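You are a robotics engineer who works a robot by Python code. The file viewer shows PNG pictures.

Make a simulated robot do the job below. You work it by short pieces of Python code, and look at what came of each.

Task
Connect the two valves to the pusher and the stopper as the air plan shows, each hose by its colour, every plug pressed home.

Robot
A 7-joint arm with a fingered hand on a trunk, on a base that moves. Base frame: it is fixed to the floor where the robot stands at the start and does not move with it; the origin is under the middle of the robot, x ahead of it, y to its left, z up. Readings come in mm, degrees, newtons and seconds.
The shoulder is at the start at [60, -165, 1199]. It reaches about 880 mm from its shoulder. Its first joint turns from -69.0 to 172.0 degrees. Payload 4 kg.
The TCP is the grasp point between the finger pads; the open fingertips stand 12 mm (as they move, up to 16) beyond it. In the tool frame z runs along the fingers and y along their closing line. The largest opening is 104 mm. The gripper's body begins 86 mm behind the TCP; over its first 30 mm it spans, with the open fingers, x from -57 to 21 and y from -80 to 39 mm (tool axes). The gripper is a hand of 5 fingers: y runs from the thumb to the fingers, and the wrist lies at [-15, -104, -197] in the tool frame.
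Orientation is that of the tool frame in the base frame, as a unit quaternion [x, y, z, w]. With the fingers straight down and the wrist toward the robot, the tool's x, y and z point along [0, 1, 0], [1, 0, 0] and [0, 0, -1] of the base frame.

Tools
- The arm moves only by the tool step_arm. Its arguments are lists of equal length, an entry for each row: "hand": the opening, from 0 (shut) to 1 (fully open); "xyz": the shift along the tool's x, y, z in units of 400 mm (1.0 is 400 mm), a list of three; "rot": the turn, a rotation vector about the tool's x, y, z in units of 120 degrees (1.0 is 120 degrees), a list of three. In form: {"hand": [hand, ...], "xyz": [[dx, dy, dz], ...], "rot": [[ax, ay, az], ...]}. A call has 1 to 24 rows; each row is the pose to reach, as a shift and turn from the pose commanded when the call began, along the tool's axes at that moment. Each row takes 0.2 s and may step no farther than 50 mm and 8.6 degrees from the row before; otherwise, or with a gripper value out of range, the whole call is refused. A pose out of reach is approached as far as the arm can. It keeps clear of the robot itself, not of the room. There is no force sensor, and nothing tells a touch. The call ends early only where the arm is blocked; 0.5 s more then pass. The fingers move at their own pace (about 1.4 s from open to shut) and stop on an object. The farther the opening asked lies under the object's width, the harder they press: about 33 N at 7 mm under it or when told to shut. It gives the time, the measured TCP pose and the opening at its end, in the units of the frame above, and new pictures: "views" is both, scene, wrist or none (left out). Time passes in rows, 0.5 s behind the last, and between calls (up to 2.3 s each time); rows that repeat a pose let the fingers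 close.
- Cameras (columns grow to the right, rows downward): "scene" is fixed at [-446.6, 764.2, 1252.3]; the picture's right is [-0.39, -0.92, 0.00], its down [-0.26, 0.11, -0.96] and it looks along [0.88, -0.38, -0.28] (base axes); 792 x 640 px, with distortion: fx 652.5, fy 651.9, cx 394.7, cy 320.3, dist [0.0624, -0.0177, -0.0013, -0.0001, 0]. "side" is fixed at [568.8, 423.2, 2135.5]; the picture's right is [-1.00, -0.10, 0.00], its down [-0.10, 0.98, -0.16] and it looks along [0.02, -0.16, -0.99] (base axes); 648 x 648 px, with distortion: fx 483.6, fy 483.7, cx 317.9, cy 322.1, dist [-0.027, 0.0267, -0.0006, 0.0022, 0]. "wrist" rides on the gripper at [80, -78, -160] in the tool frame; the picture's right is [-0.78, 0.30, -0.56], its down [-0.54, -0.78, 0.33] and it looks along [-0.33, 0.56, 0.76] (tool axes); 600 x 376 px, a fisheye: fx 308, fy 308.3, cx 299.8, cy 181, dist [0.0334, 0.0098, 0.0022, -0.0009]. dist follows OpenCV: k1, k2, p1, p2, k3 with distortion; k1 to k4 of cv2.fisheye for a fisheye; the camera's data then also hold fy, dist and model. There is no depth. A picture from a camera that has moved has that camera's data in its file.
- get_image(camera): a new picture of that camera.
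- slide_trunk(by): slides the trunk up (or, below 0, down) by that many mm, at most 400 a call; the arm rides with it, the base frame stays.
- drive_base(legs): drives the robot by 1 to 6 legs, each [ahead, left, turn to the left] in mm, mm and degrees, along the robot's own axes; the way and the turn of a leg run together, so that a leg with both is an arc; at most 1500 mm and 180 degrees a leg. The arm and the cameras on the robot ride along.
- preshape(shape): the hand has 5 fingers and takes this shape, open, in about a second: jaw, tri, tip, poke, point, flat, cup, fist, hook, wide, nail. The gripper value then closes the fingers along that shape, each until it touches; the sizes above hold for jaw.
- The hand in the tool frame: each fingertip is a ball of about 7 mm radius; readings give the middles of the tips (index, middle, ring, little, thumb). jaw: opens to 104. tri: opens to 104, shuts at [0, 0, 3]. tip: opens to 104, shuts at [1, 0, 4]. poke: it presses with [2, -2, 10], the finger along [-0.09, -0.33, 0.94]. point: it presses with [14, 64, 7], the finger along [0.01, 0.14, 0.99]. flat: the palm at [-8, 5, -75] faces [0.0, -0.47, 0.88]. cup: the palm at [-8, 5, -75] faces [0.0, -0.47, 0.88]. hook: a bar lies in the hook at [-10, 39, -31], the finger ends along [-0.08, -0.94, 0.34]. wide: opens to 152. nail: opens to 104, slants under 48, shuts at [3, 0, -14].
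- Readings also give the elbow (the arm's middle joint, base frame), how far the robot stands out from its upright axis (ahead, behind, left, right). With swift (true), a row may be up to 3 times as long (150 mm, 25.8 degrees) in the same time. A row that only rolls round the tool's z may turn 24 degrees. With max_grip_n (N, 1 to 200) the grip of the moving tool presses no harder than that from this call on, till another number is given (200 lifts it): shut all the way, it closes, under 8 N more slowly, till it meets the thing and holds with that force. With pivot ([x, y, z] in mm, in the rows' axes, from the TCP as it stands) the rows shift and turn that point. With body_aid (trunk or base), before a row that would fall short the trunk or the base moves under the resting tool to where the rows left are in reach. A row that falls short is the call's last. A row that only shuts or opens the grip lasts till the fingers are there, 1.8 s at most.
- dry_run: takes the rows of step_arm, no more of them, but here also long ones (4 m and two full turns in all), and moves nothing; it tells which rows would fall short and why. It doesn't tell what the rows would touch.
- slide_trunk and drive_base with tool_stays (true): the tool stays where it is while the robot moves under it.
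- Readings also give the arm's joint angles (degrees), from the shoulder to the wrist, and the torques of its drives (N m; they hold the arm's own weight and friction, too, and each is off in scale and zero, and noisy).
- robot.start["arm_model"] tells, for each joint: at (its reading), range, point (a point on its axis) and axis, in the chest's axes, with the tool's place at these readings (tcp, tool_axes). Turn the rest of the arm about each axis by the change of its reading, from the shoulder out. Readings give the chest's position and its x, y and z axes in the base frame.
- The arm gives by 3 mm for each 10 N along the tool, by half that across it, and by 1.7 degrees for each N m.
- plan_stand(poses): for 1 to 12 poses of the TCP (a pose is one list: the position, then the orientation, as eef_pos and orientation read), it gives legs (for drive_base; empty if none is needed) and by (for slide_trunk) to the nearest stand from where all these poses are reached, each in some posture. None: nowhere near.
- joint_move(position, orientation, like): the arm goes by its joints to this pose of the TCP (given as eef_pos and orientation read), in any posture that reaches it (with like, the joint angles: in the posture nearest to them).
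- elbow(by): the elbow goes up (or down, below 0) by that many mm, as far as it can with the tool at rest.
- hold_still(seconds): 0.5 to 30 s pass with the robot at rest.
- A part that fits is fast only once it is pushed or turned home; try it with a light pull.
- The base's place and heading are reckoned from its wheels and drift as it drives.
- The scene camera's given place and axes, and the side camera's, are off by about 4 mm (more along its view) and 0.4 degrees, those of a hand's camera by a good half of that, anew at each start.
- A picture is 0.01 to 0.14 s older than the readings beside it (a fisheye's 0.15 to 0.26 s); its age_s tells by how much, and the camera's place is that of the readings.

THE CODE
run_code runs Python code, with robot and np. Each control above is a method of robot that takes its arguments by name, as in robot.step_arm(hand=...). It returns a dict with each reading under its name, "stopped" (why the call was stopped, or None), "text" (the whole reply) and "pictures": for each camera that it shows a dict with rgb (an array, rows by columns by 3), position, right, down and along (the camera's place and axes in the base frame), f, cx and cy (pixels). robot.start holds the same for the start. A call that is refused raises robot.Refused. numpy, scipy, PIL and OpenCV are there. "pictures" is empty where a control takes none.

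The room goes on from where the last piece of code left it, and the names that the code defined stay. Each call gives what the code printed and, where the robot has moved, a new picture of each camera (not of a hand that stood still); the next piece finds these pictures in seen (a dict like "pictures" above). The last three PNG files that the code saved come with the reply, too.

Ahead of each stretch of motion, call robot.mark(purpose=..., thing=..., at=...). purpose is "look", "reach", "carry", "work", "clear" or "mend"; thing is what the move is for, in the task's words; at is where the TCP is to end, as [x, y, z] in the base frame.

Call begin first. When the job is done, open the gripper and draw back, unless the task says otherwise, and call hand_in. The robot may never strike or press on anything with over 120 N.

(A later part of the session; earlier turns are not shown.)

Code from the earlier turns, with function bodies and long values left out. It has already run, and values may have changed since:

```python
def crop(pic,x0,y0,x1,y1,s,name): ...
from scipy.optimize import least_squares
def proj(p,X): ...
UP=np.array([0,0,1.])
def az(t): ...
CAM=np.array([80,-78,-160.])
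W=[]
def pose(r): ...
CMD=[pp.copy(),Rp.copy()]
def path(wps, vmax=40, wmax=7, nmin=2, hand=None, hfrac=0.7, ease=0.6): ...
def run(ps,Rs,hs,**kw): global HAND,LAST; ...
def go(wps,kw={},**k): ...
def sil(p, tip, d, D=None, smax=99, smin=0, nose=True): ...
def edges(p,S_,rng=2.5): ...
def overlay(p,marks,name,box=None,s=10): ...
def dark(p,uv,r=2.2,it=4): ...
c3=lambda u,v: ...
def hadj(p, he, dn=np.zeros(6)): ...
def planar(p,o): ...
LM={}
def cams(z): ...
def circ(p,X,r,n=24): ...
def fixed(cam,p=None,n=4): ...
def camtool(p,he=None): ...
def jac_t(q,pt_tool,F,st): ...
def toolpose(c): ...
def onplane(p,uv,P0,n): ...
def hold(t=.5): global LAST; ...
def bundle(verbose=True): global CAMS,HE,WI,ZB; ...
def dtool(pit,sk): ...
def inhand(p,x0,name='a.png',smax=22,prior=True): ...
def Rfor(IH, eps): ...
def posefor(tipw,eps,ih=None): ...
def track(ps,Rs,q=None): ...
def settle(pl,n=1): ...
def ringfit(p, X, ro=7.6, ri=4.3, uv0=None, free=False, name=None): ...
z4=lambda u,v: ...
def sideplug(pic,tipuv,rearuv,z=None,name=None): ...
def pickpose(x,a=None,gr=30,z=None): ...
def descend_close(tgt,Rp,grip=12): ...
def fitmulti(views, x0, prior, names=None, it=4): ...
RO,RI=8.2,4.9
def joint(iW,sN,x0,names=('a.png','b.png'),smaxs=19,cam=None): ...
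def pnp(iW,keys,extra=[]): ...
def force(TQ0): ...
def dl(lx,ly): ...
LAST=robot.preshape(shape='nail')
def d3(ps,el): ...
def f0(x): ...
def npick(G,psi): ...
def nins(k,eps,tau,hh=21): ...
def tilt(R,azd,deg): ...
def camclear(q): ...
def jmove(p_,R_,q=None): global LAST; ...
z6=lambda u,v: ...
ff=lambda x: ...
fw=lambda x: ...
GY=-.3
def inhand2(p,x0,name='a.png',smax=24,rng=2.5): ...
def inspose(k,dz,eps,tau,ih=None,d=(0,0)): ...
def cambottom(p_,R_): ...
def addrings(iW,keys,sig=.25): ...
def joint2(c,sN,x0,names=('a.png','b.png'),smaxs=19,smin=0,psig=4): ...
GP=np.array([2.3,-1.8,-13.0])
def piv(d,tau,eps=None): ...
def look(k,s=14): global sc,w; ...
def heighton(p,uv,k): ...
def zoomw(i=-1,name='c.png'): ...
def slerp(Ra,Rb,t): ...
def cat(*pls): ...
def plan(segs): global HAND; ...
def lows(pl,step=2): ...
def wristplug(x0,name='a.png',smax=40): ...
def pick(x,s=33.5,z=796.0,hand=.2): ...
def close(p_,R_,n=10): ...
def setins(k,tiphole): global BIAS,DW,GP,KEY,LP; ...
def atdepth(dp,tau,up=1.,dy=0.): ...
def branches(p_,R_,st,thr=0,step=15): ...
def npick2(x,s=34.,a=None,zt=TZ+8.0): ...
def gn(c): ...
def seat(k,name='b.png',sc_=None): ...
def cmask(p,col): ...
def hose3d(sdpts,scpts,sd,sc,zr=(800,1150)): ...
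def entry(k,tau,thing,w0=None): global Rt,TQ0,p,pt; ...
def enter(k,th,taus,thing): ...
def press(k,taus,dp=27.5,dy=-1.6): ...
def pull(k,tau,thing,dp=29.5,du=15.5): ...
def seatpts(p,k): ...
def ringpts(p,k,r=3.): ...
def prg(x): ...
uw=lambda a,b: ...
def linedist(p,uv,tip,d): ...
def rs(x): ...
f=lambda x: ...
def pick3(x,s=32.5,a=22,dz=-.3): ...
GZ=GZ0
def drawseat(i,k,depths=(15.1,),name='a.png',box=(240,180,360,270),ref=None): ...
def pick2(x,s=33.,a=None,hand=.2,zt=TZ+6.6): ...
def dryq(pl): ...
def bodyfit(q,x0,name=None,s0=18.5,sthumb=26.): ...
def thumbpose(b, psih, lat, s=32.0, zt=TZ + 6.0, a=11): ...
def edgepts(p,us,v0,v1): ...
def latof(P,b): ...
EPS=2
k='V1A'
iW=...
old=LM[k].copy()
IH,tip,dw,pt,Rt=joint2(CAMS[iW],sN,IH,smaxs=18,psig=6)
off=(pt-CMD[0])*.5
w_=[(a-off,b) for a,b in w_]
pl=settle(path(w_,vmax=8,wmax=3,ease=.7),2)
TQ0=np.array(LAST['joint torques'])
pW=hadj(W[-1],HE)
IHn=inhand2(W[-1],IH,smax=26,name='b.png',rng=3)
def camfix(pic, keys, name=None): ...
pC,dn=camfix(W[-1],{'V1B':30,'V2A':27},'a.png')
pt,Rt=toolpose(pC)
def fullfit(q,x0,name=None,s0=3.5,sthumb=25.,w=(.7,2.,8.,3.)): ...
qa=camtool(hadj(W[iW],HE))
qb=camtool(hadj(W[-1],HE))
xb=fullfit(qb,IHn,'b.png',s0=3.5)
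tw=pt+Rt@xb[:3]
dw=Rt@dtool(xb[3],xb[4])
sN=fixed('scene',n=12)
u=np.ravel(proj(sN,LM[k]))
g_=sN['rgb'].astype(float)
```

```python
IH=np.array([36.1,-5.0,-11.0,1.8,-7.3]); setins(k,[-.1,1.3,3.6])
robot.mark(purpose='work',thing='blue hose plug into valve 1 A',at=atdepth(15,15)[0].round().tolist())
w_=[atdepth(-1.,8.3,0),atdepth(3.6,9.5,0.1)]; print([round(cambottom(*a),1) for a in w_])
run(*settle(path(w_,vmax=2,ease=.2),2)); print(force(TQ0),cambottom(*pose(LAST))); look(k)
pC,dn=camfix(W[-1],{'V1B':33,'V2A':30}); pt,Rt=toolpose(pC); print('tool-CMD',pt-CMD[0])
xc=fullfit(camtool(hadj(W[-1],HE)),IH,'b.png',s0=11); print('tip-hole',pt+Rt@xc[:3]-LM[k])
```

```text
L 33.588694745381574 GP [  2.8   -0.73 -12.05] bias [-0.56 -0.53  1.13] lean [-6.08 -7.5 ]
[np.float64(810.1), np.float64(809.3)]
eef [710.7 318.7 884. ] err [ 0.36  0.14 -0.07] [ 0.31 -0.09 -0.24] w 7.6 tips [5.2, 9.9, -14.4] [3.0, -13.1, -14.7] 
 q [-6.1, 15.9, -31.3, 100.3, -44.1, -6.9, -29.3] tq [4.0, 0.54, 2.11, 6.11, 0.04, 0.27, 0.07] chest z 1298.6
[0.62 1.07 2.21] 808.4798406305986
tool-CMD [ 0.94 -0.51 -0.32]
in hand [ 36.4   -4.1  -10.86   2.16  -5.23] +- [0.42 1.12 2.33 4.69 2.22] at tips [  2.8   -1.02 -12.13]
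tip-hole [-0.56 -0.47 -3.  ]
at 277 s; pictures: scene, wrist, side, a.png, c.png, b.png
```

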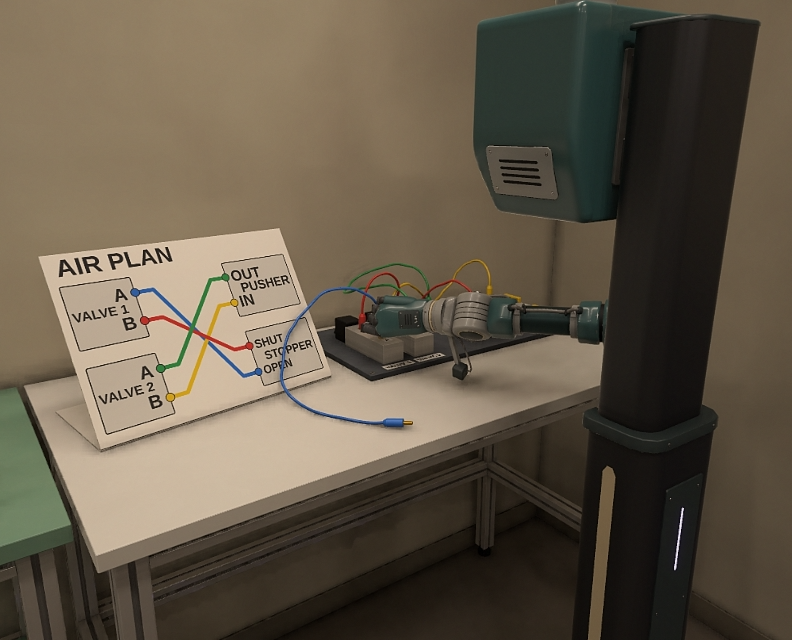

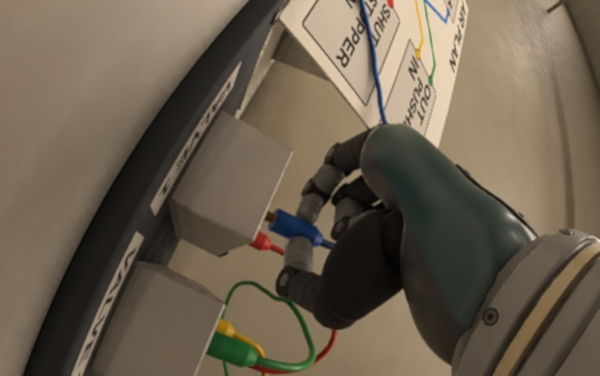

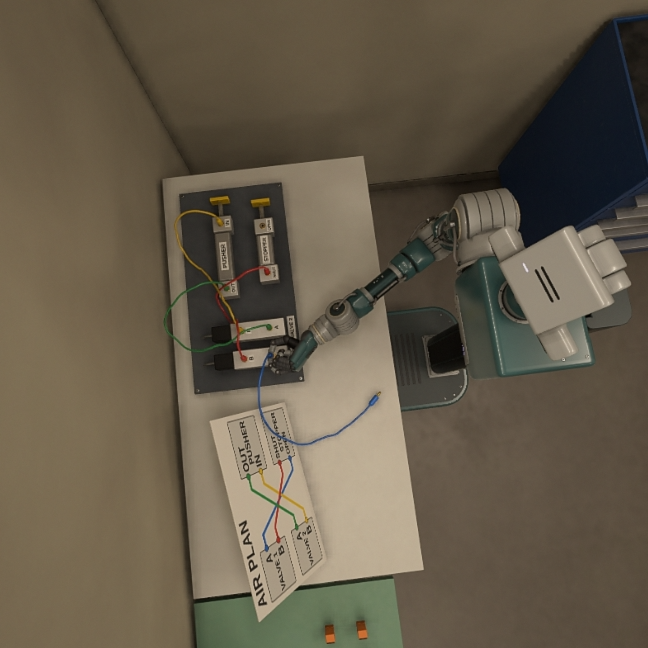

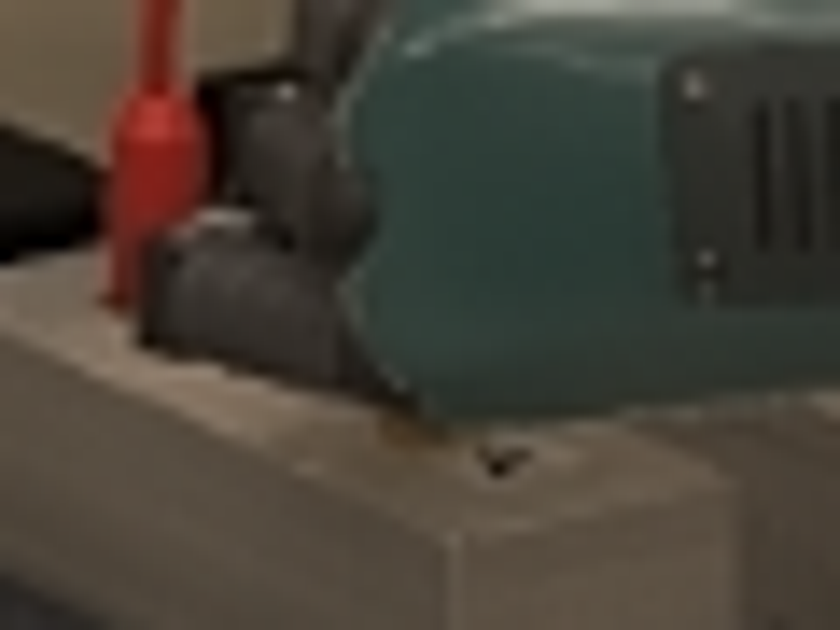

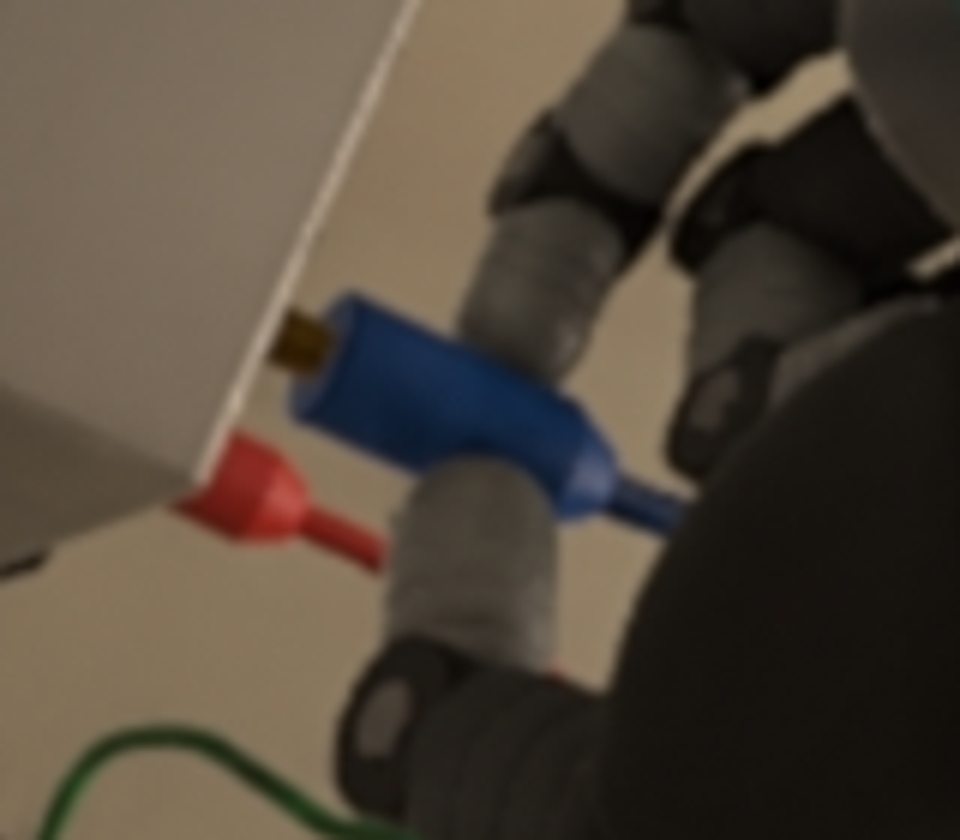

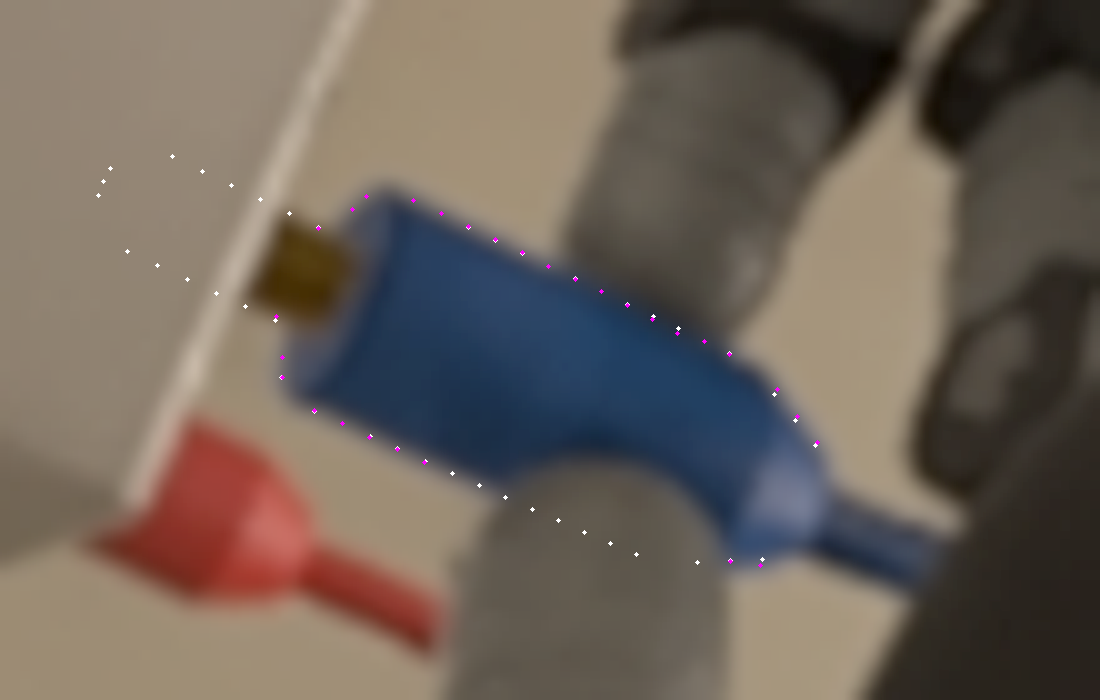

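```python
GP[2]=-12.6
w_=[atdepth(5.3,10.3,.7),atdepth(8.,11.4,1.)]; print([round(cambottom(*a),1) for a in w_])
run(*settle(path(w_,vmax=1.6,ease=.2),2)); print(force(TQ0),cambottom(*pose(LAST))); look(k)
pC,dn=camfix(W[-1],{'V1B':35,'V2A':33}); pt,Rt=toolpose(pC); print('tool-CMD',pt-CMD[0])
xc=fullfit(camtool(hadj(W[-1],HE)),[36,-1.5,-7,10,-1],'b.png',s0=15); print('tip-hole',pt+Rt@xc[:3]-LM[k],'lean',np.degrees(Rt@dtool(xc[3],xc[4]))[:2])
```

```text
[np.float64(810.4), np.float64(811.2)]
eef [709.2 316.2 880.9] err [1.51 1.58 1.36] [ 0.19  0.05 -0.06] w 7.6 tips [5.2, 9.9, -14.4] [3.0, -13.1, -14.7] 
 q [-4.8, 18.8, -33.9, 101.5, -41.1, -10.0, -28.3] tq [3.89, 2.42, 1.71, 4.93, 0.21, -0.2, 0.14] chest z 1298.6
[-0.14  1.82  4.43] 812.4274760839952
tool-CMD [ 0.3   0.44 -0.35]
in hand [34.67 -1.49 -7.54  6.92 -1.47] +- [0.49 1.6  3.25 6.61 3.33] at tips [  2.8   -0.67 -11.41]
tip-hole [-1.63 -0.91 -5.84] lean [-4.53 -1.48]
at 278 s; pictures: scene, wrist, side, a.png, c.png, b.png
```

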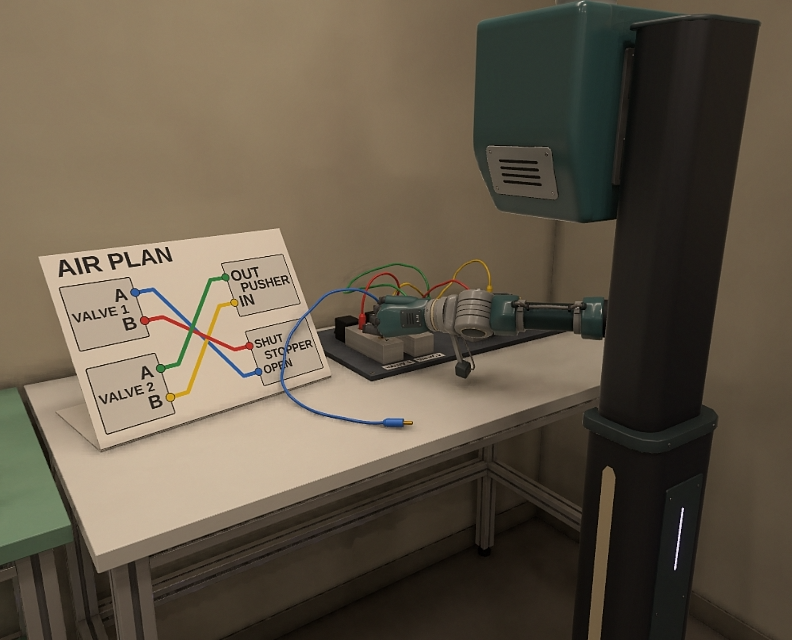

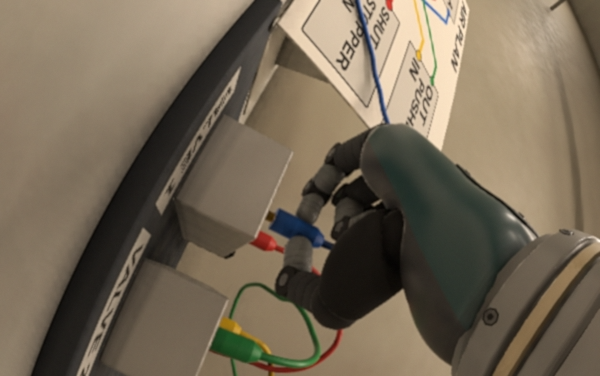

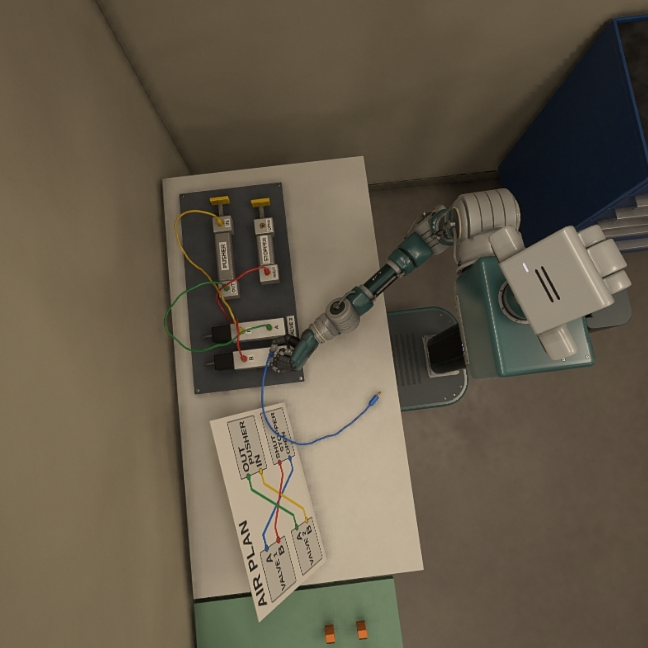

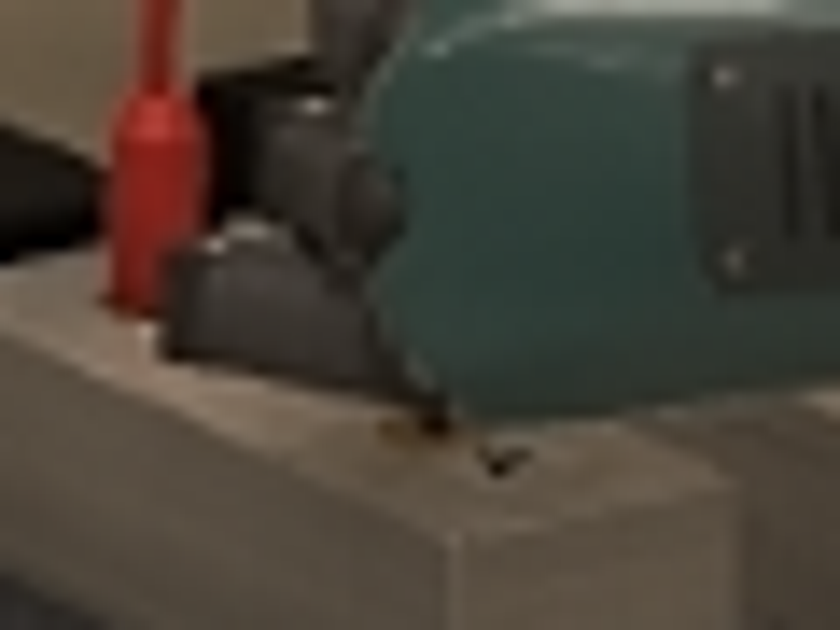

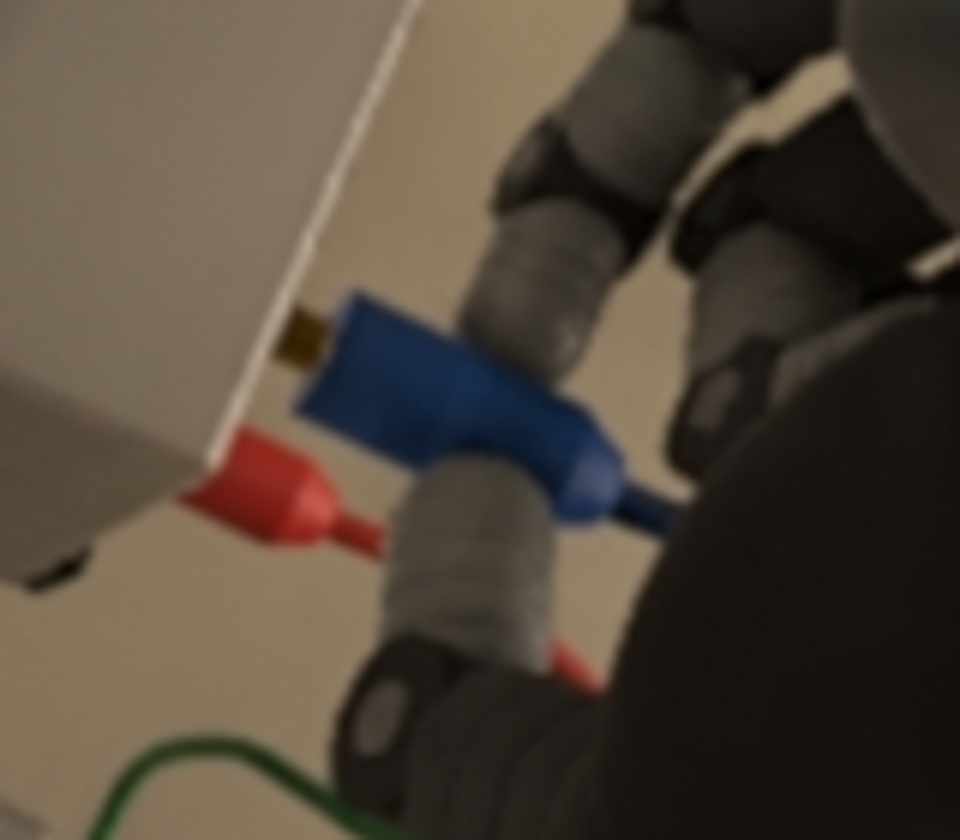

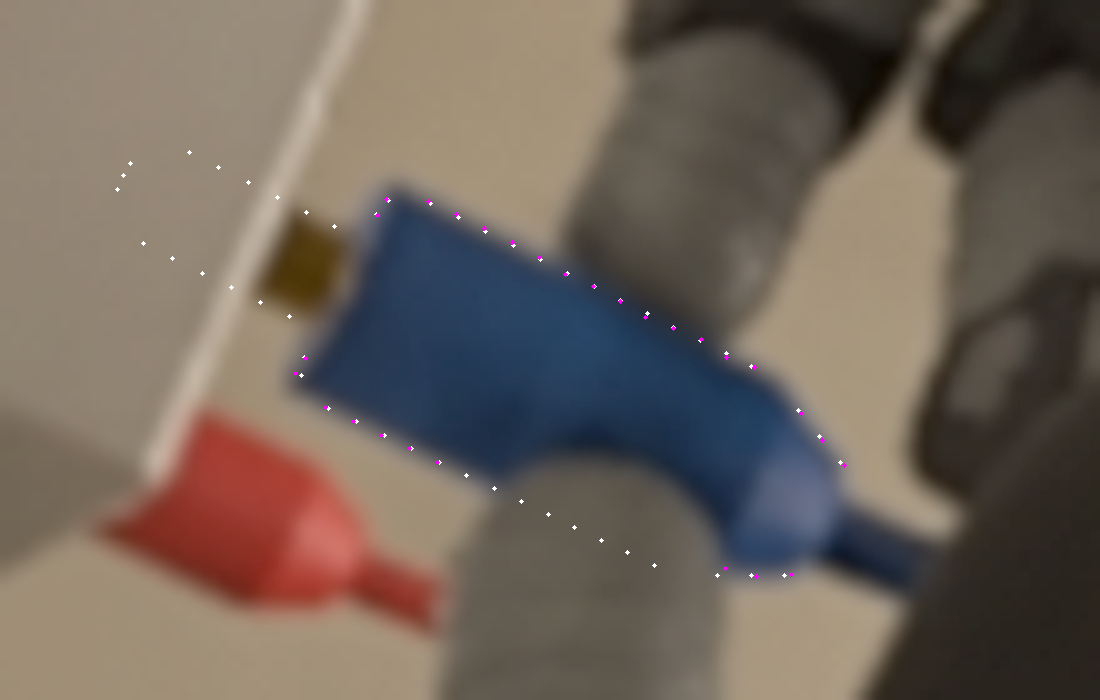

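```python
GP[2]=-13.5
w_=[atdepth(10.5,12.3,1.,-.1),atdepth(14.,13.6,1.,-.3)]; print([round(cambottom(*a),1) for a in w_])
run(*settle(path(w_,vmax=2,ease=.2),2)); print(force(TQ0),cambottom(*pose(LAST))); look(k)
pC,dn=camfix(W[-1],{'V2A':33}); pt,Rt=toolpose(pC); print('tool-CMD',pt-CMD[0],'pinch-axis',(pt+Rt@[2.8,-1,-14.6]-LM[k]))
drawseat(-1,k,(15.1,10),'b.png')
```

```text
[np.float64(811.4), np.float64(812.0)]
eef [707.6 315.2 874.9] err [-0.98  0.85  2.06] [0.32 0.05 0.  ] w 7.5 tips [5.2, 9.9, -14.4] [3.0, -13.1, -14.7] 
 q [-3.4, 20.6, -35.9, 101.6, -38.4, -12.1, -27.5] tq [3.24, 3.16, 1.9, 3.69, 0.32, -0.54, 0.17] chest z 1298.2
[-1.08  2.26  6.47] 813.746153232164
tool-CMD [0.46 0.56 3.26] pinch-axis [-1.15 -0.6  24.23]
at 279 s; pictures: scene, wrist, side, a.png, c.png, b.png
```

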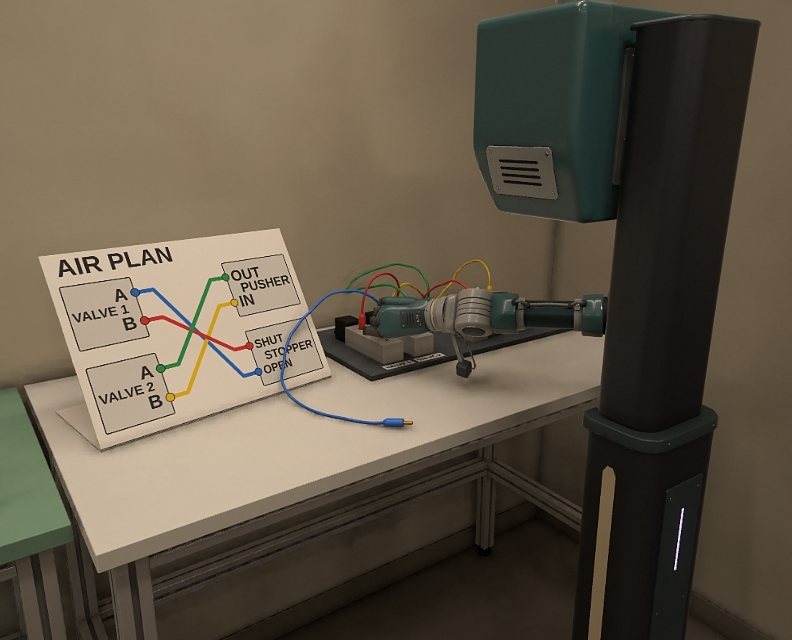

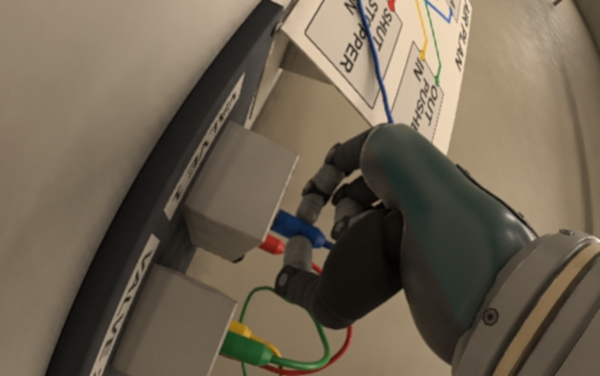

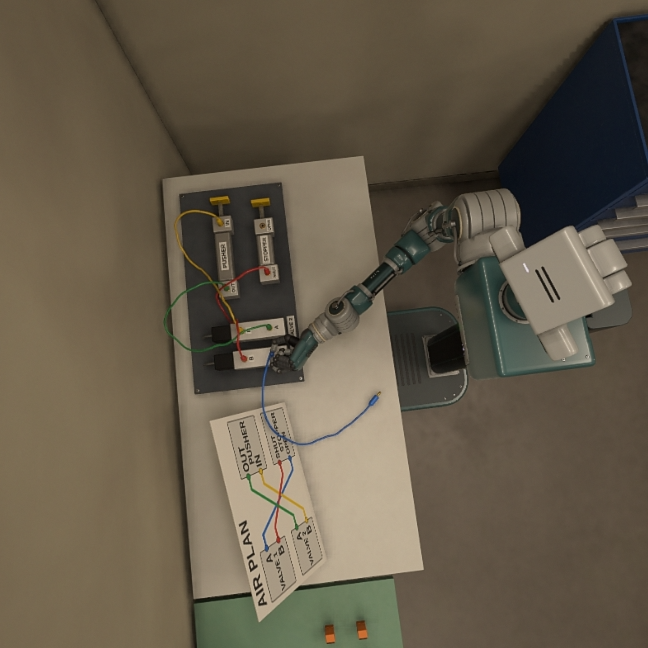

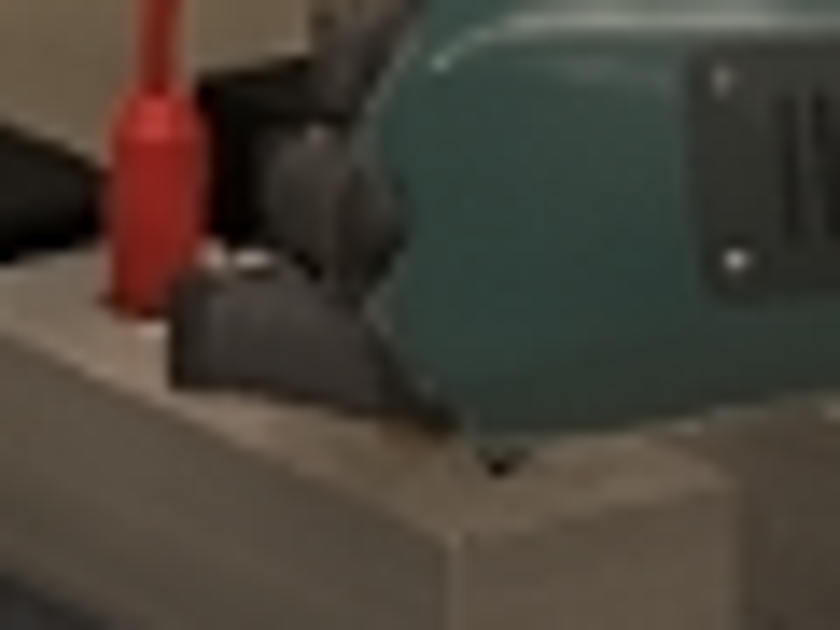

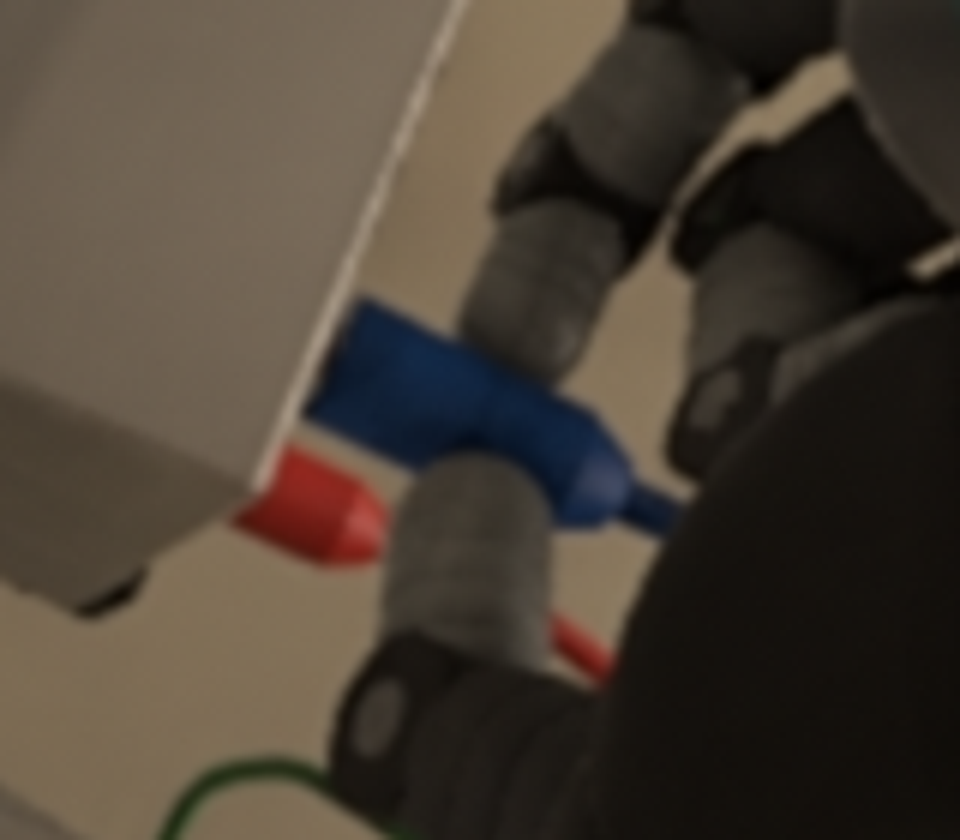

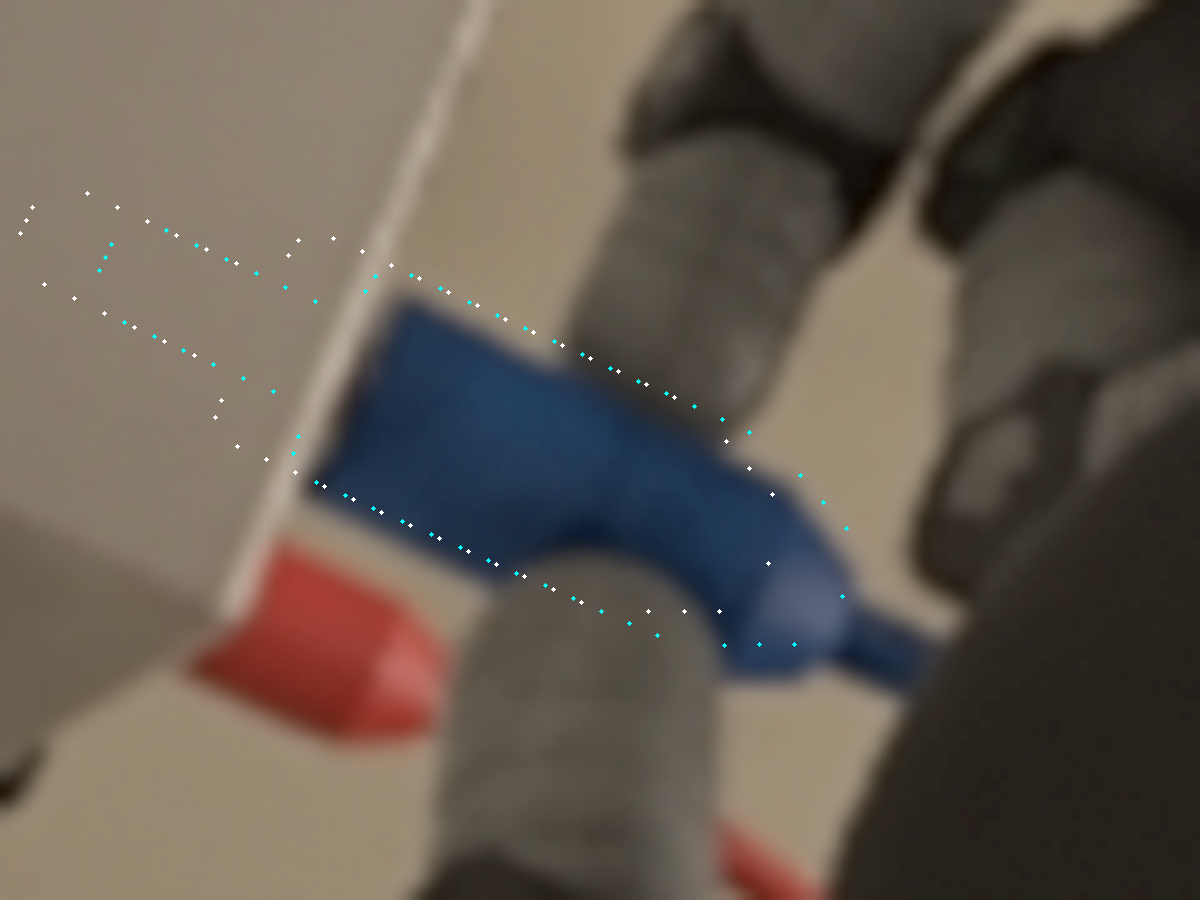

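```python
GP[2]=-14.3
press(k,(14.3,17.5),dp=27.5,dy=-.7); drawseat(-1,k,(15.1,11),'b.png'); crop(W[-1],220,160,380,300,6,'c.png')
```

```text
[np.float64(813.1), np.float64(810.9)]
eef [709.3 315.3 865.5] err [0.   1.52 7.34] [ 0.39 -0.25 -0.01] w 7.5 tips [2.9, 9.5, -13.8] [1.4, -12.3, -16.2] 
 q [-0.6, 22.8, -39.1, 101.1, -33.8, -15.1, -26.4] tq [-1.92, 4.14, 0.44, -1.39, 1.05, -1.53, 0.45] chest z 1299.1
[-1.48  1.59 16.35] 816.7243753906104
at 281 s; pictures: scene, wrist, side, a.png, b.png, c.png
```

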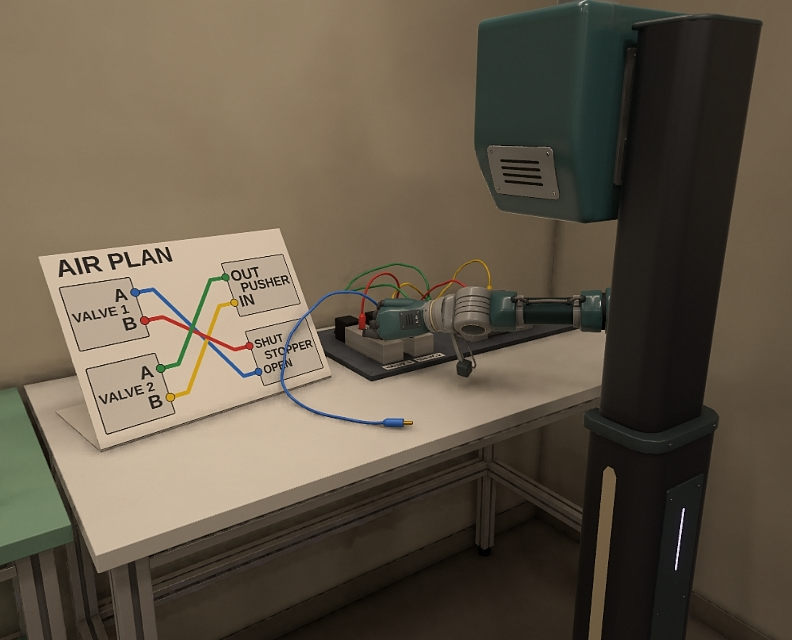

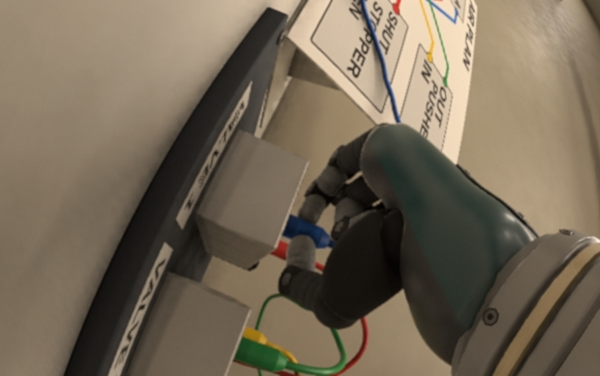

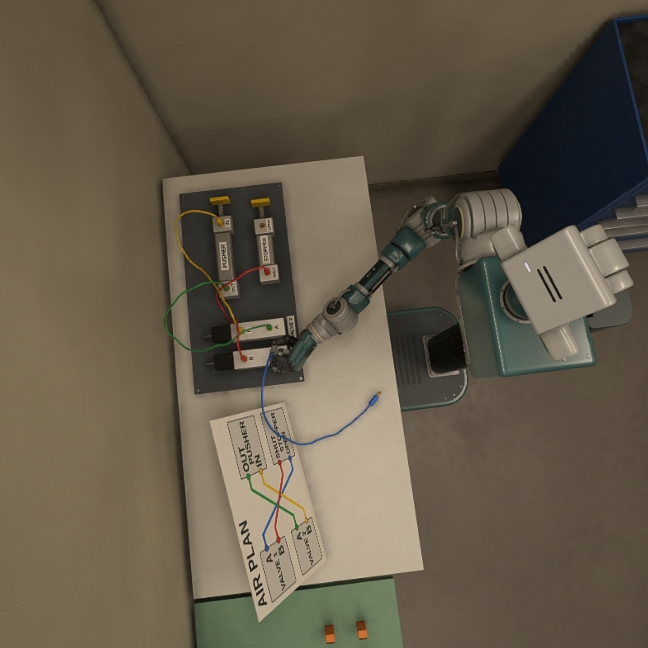

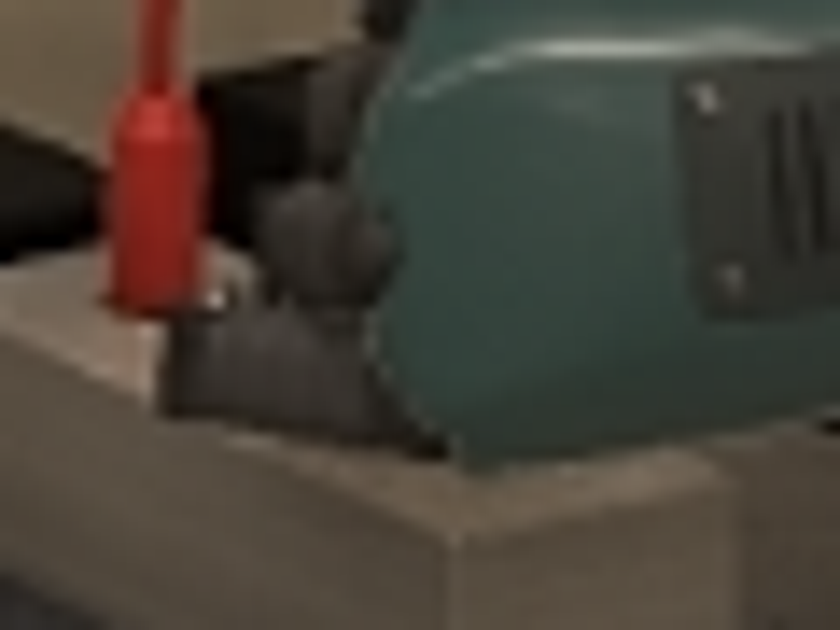

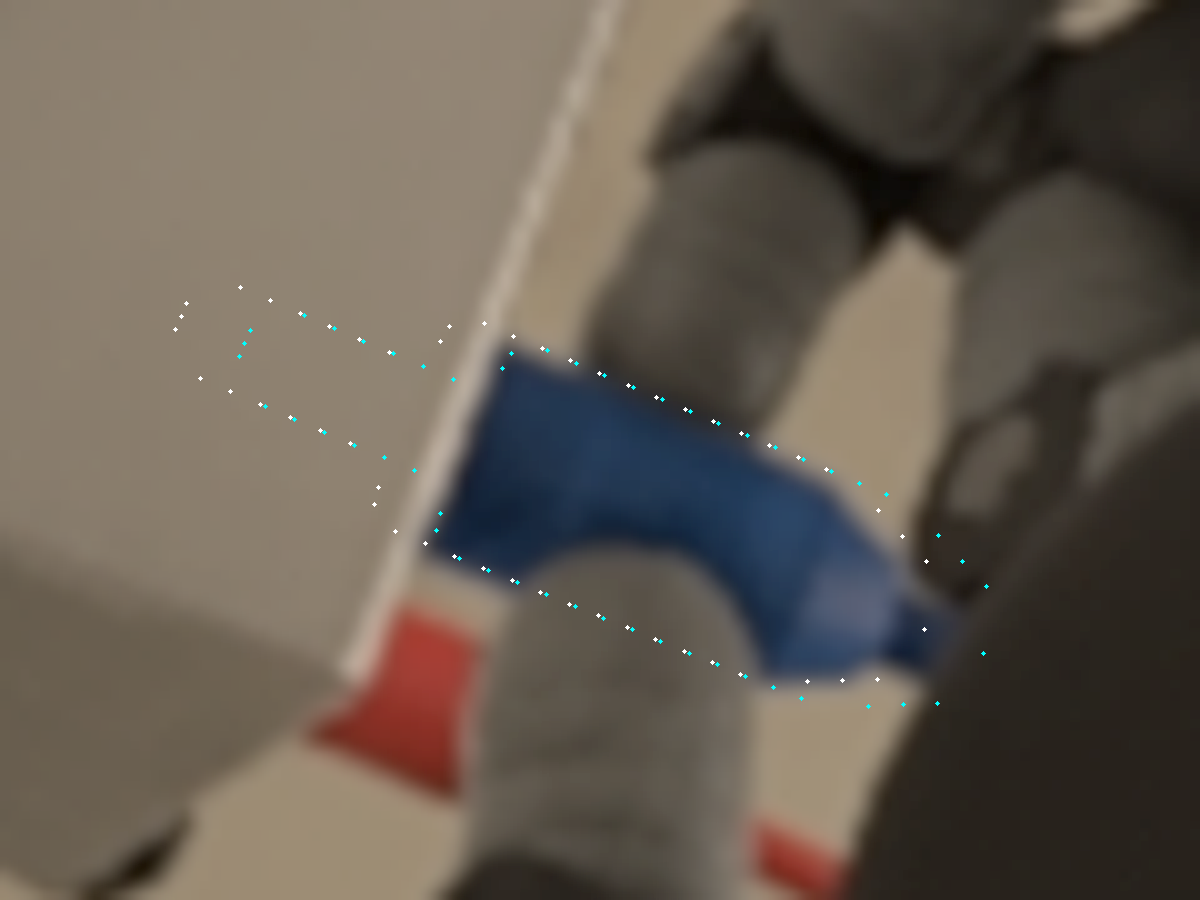

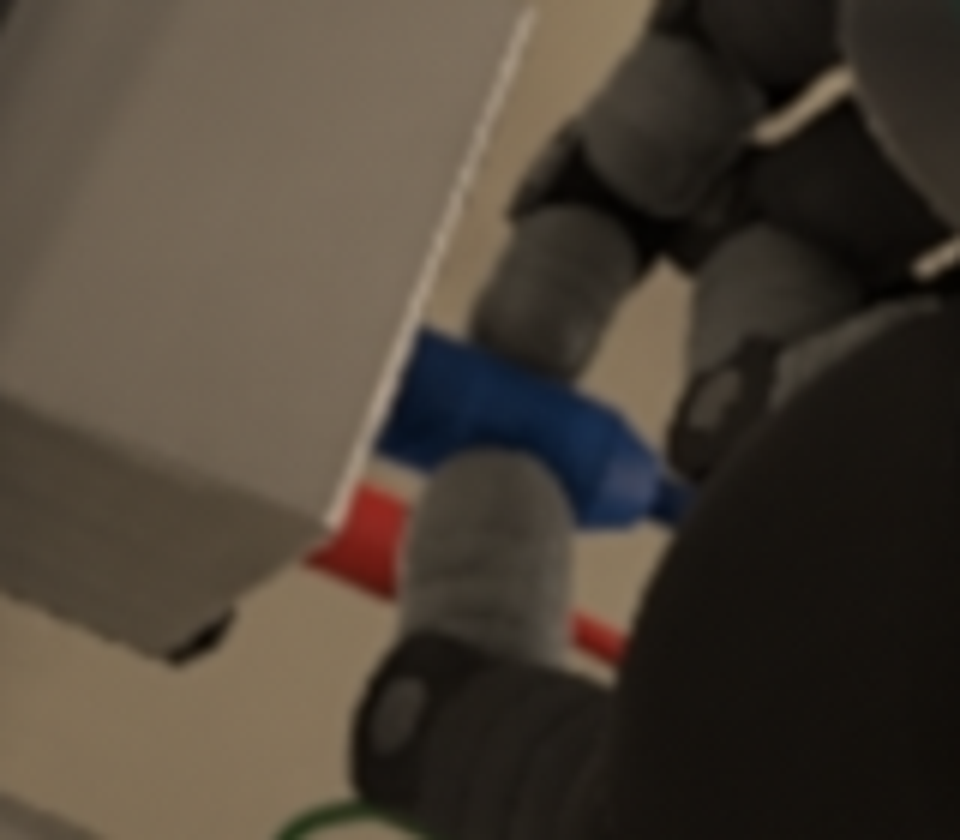

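```python
tau=17
run(*settle(path([atdepth(13.6,tau,1,-.3)],vmax=4,ease=.5),2),max_grip_n=19); print(force(TQ0)); look(k)
pC,dn=camfix(W[-1],{'V2A':33}); overlay(pC,[(proj(pC,np.array([s_[0] for s_ in sil(pC,LM[k]-UP*15.1,-UP)])),(255,255,255))],'a.png',box=(240,180,360,270),s=10)
sS=fixed('side',n=8); sC=fixed('scene',n=8)
b1=sideplug(sS,(380.5,391.5),(369.5,405.5),name='b.png'); b2=sideplug(sC,(413,423),(383,422.5),name='c.png')
```

```text
eef [709.3 314.6 868.9] err [ 0.01  0.22 -3.29] [ 0.03  0.41 -0.12] w 7.2 tips [2.9, 9.5, -13.8] [3.9, -11.9, -15.5] 
 q [-0.4, 23.6, -39.8, 102.4, -33.1, -16.6, -26.7] tq [7.95, 1.19, 5.13, 8.59, -0.65, 0.74, -0.09] chest z 1296.8
[-3.12  2.16 -4.05]
fit rms px 0.18 n 54 / 54
[396.71 381.31 809.  ] -123.90626224559641 [ 397.56  381.59 -125.67]
fit rms px 0.22 n 51 / 51
[401.22 379.35 809.  ] -114.98287324817305 [ 402.95  378.64 -114.67]
at 282 s; pictures: scene, wrist, side, a.png, b.png, c.png
```

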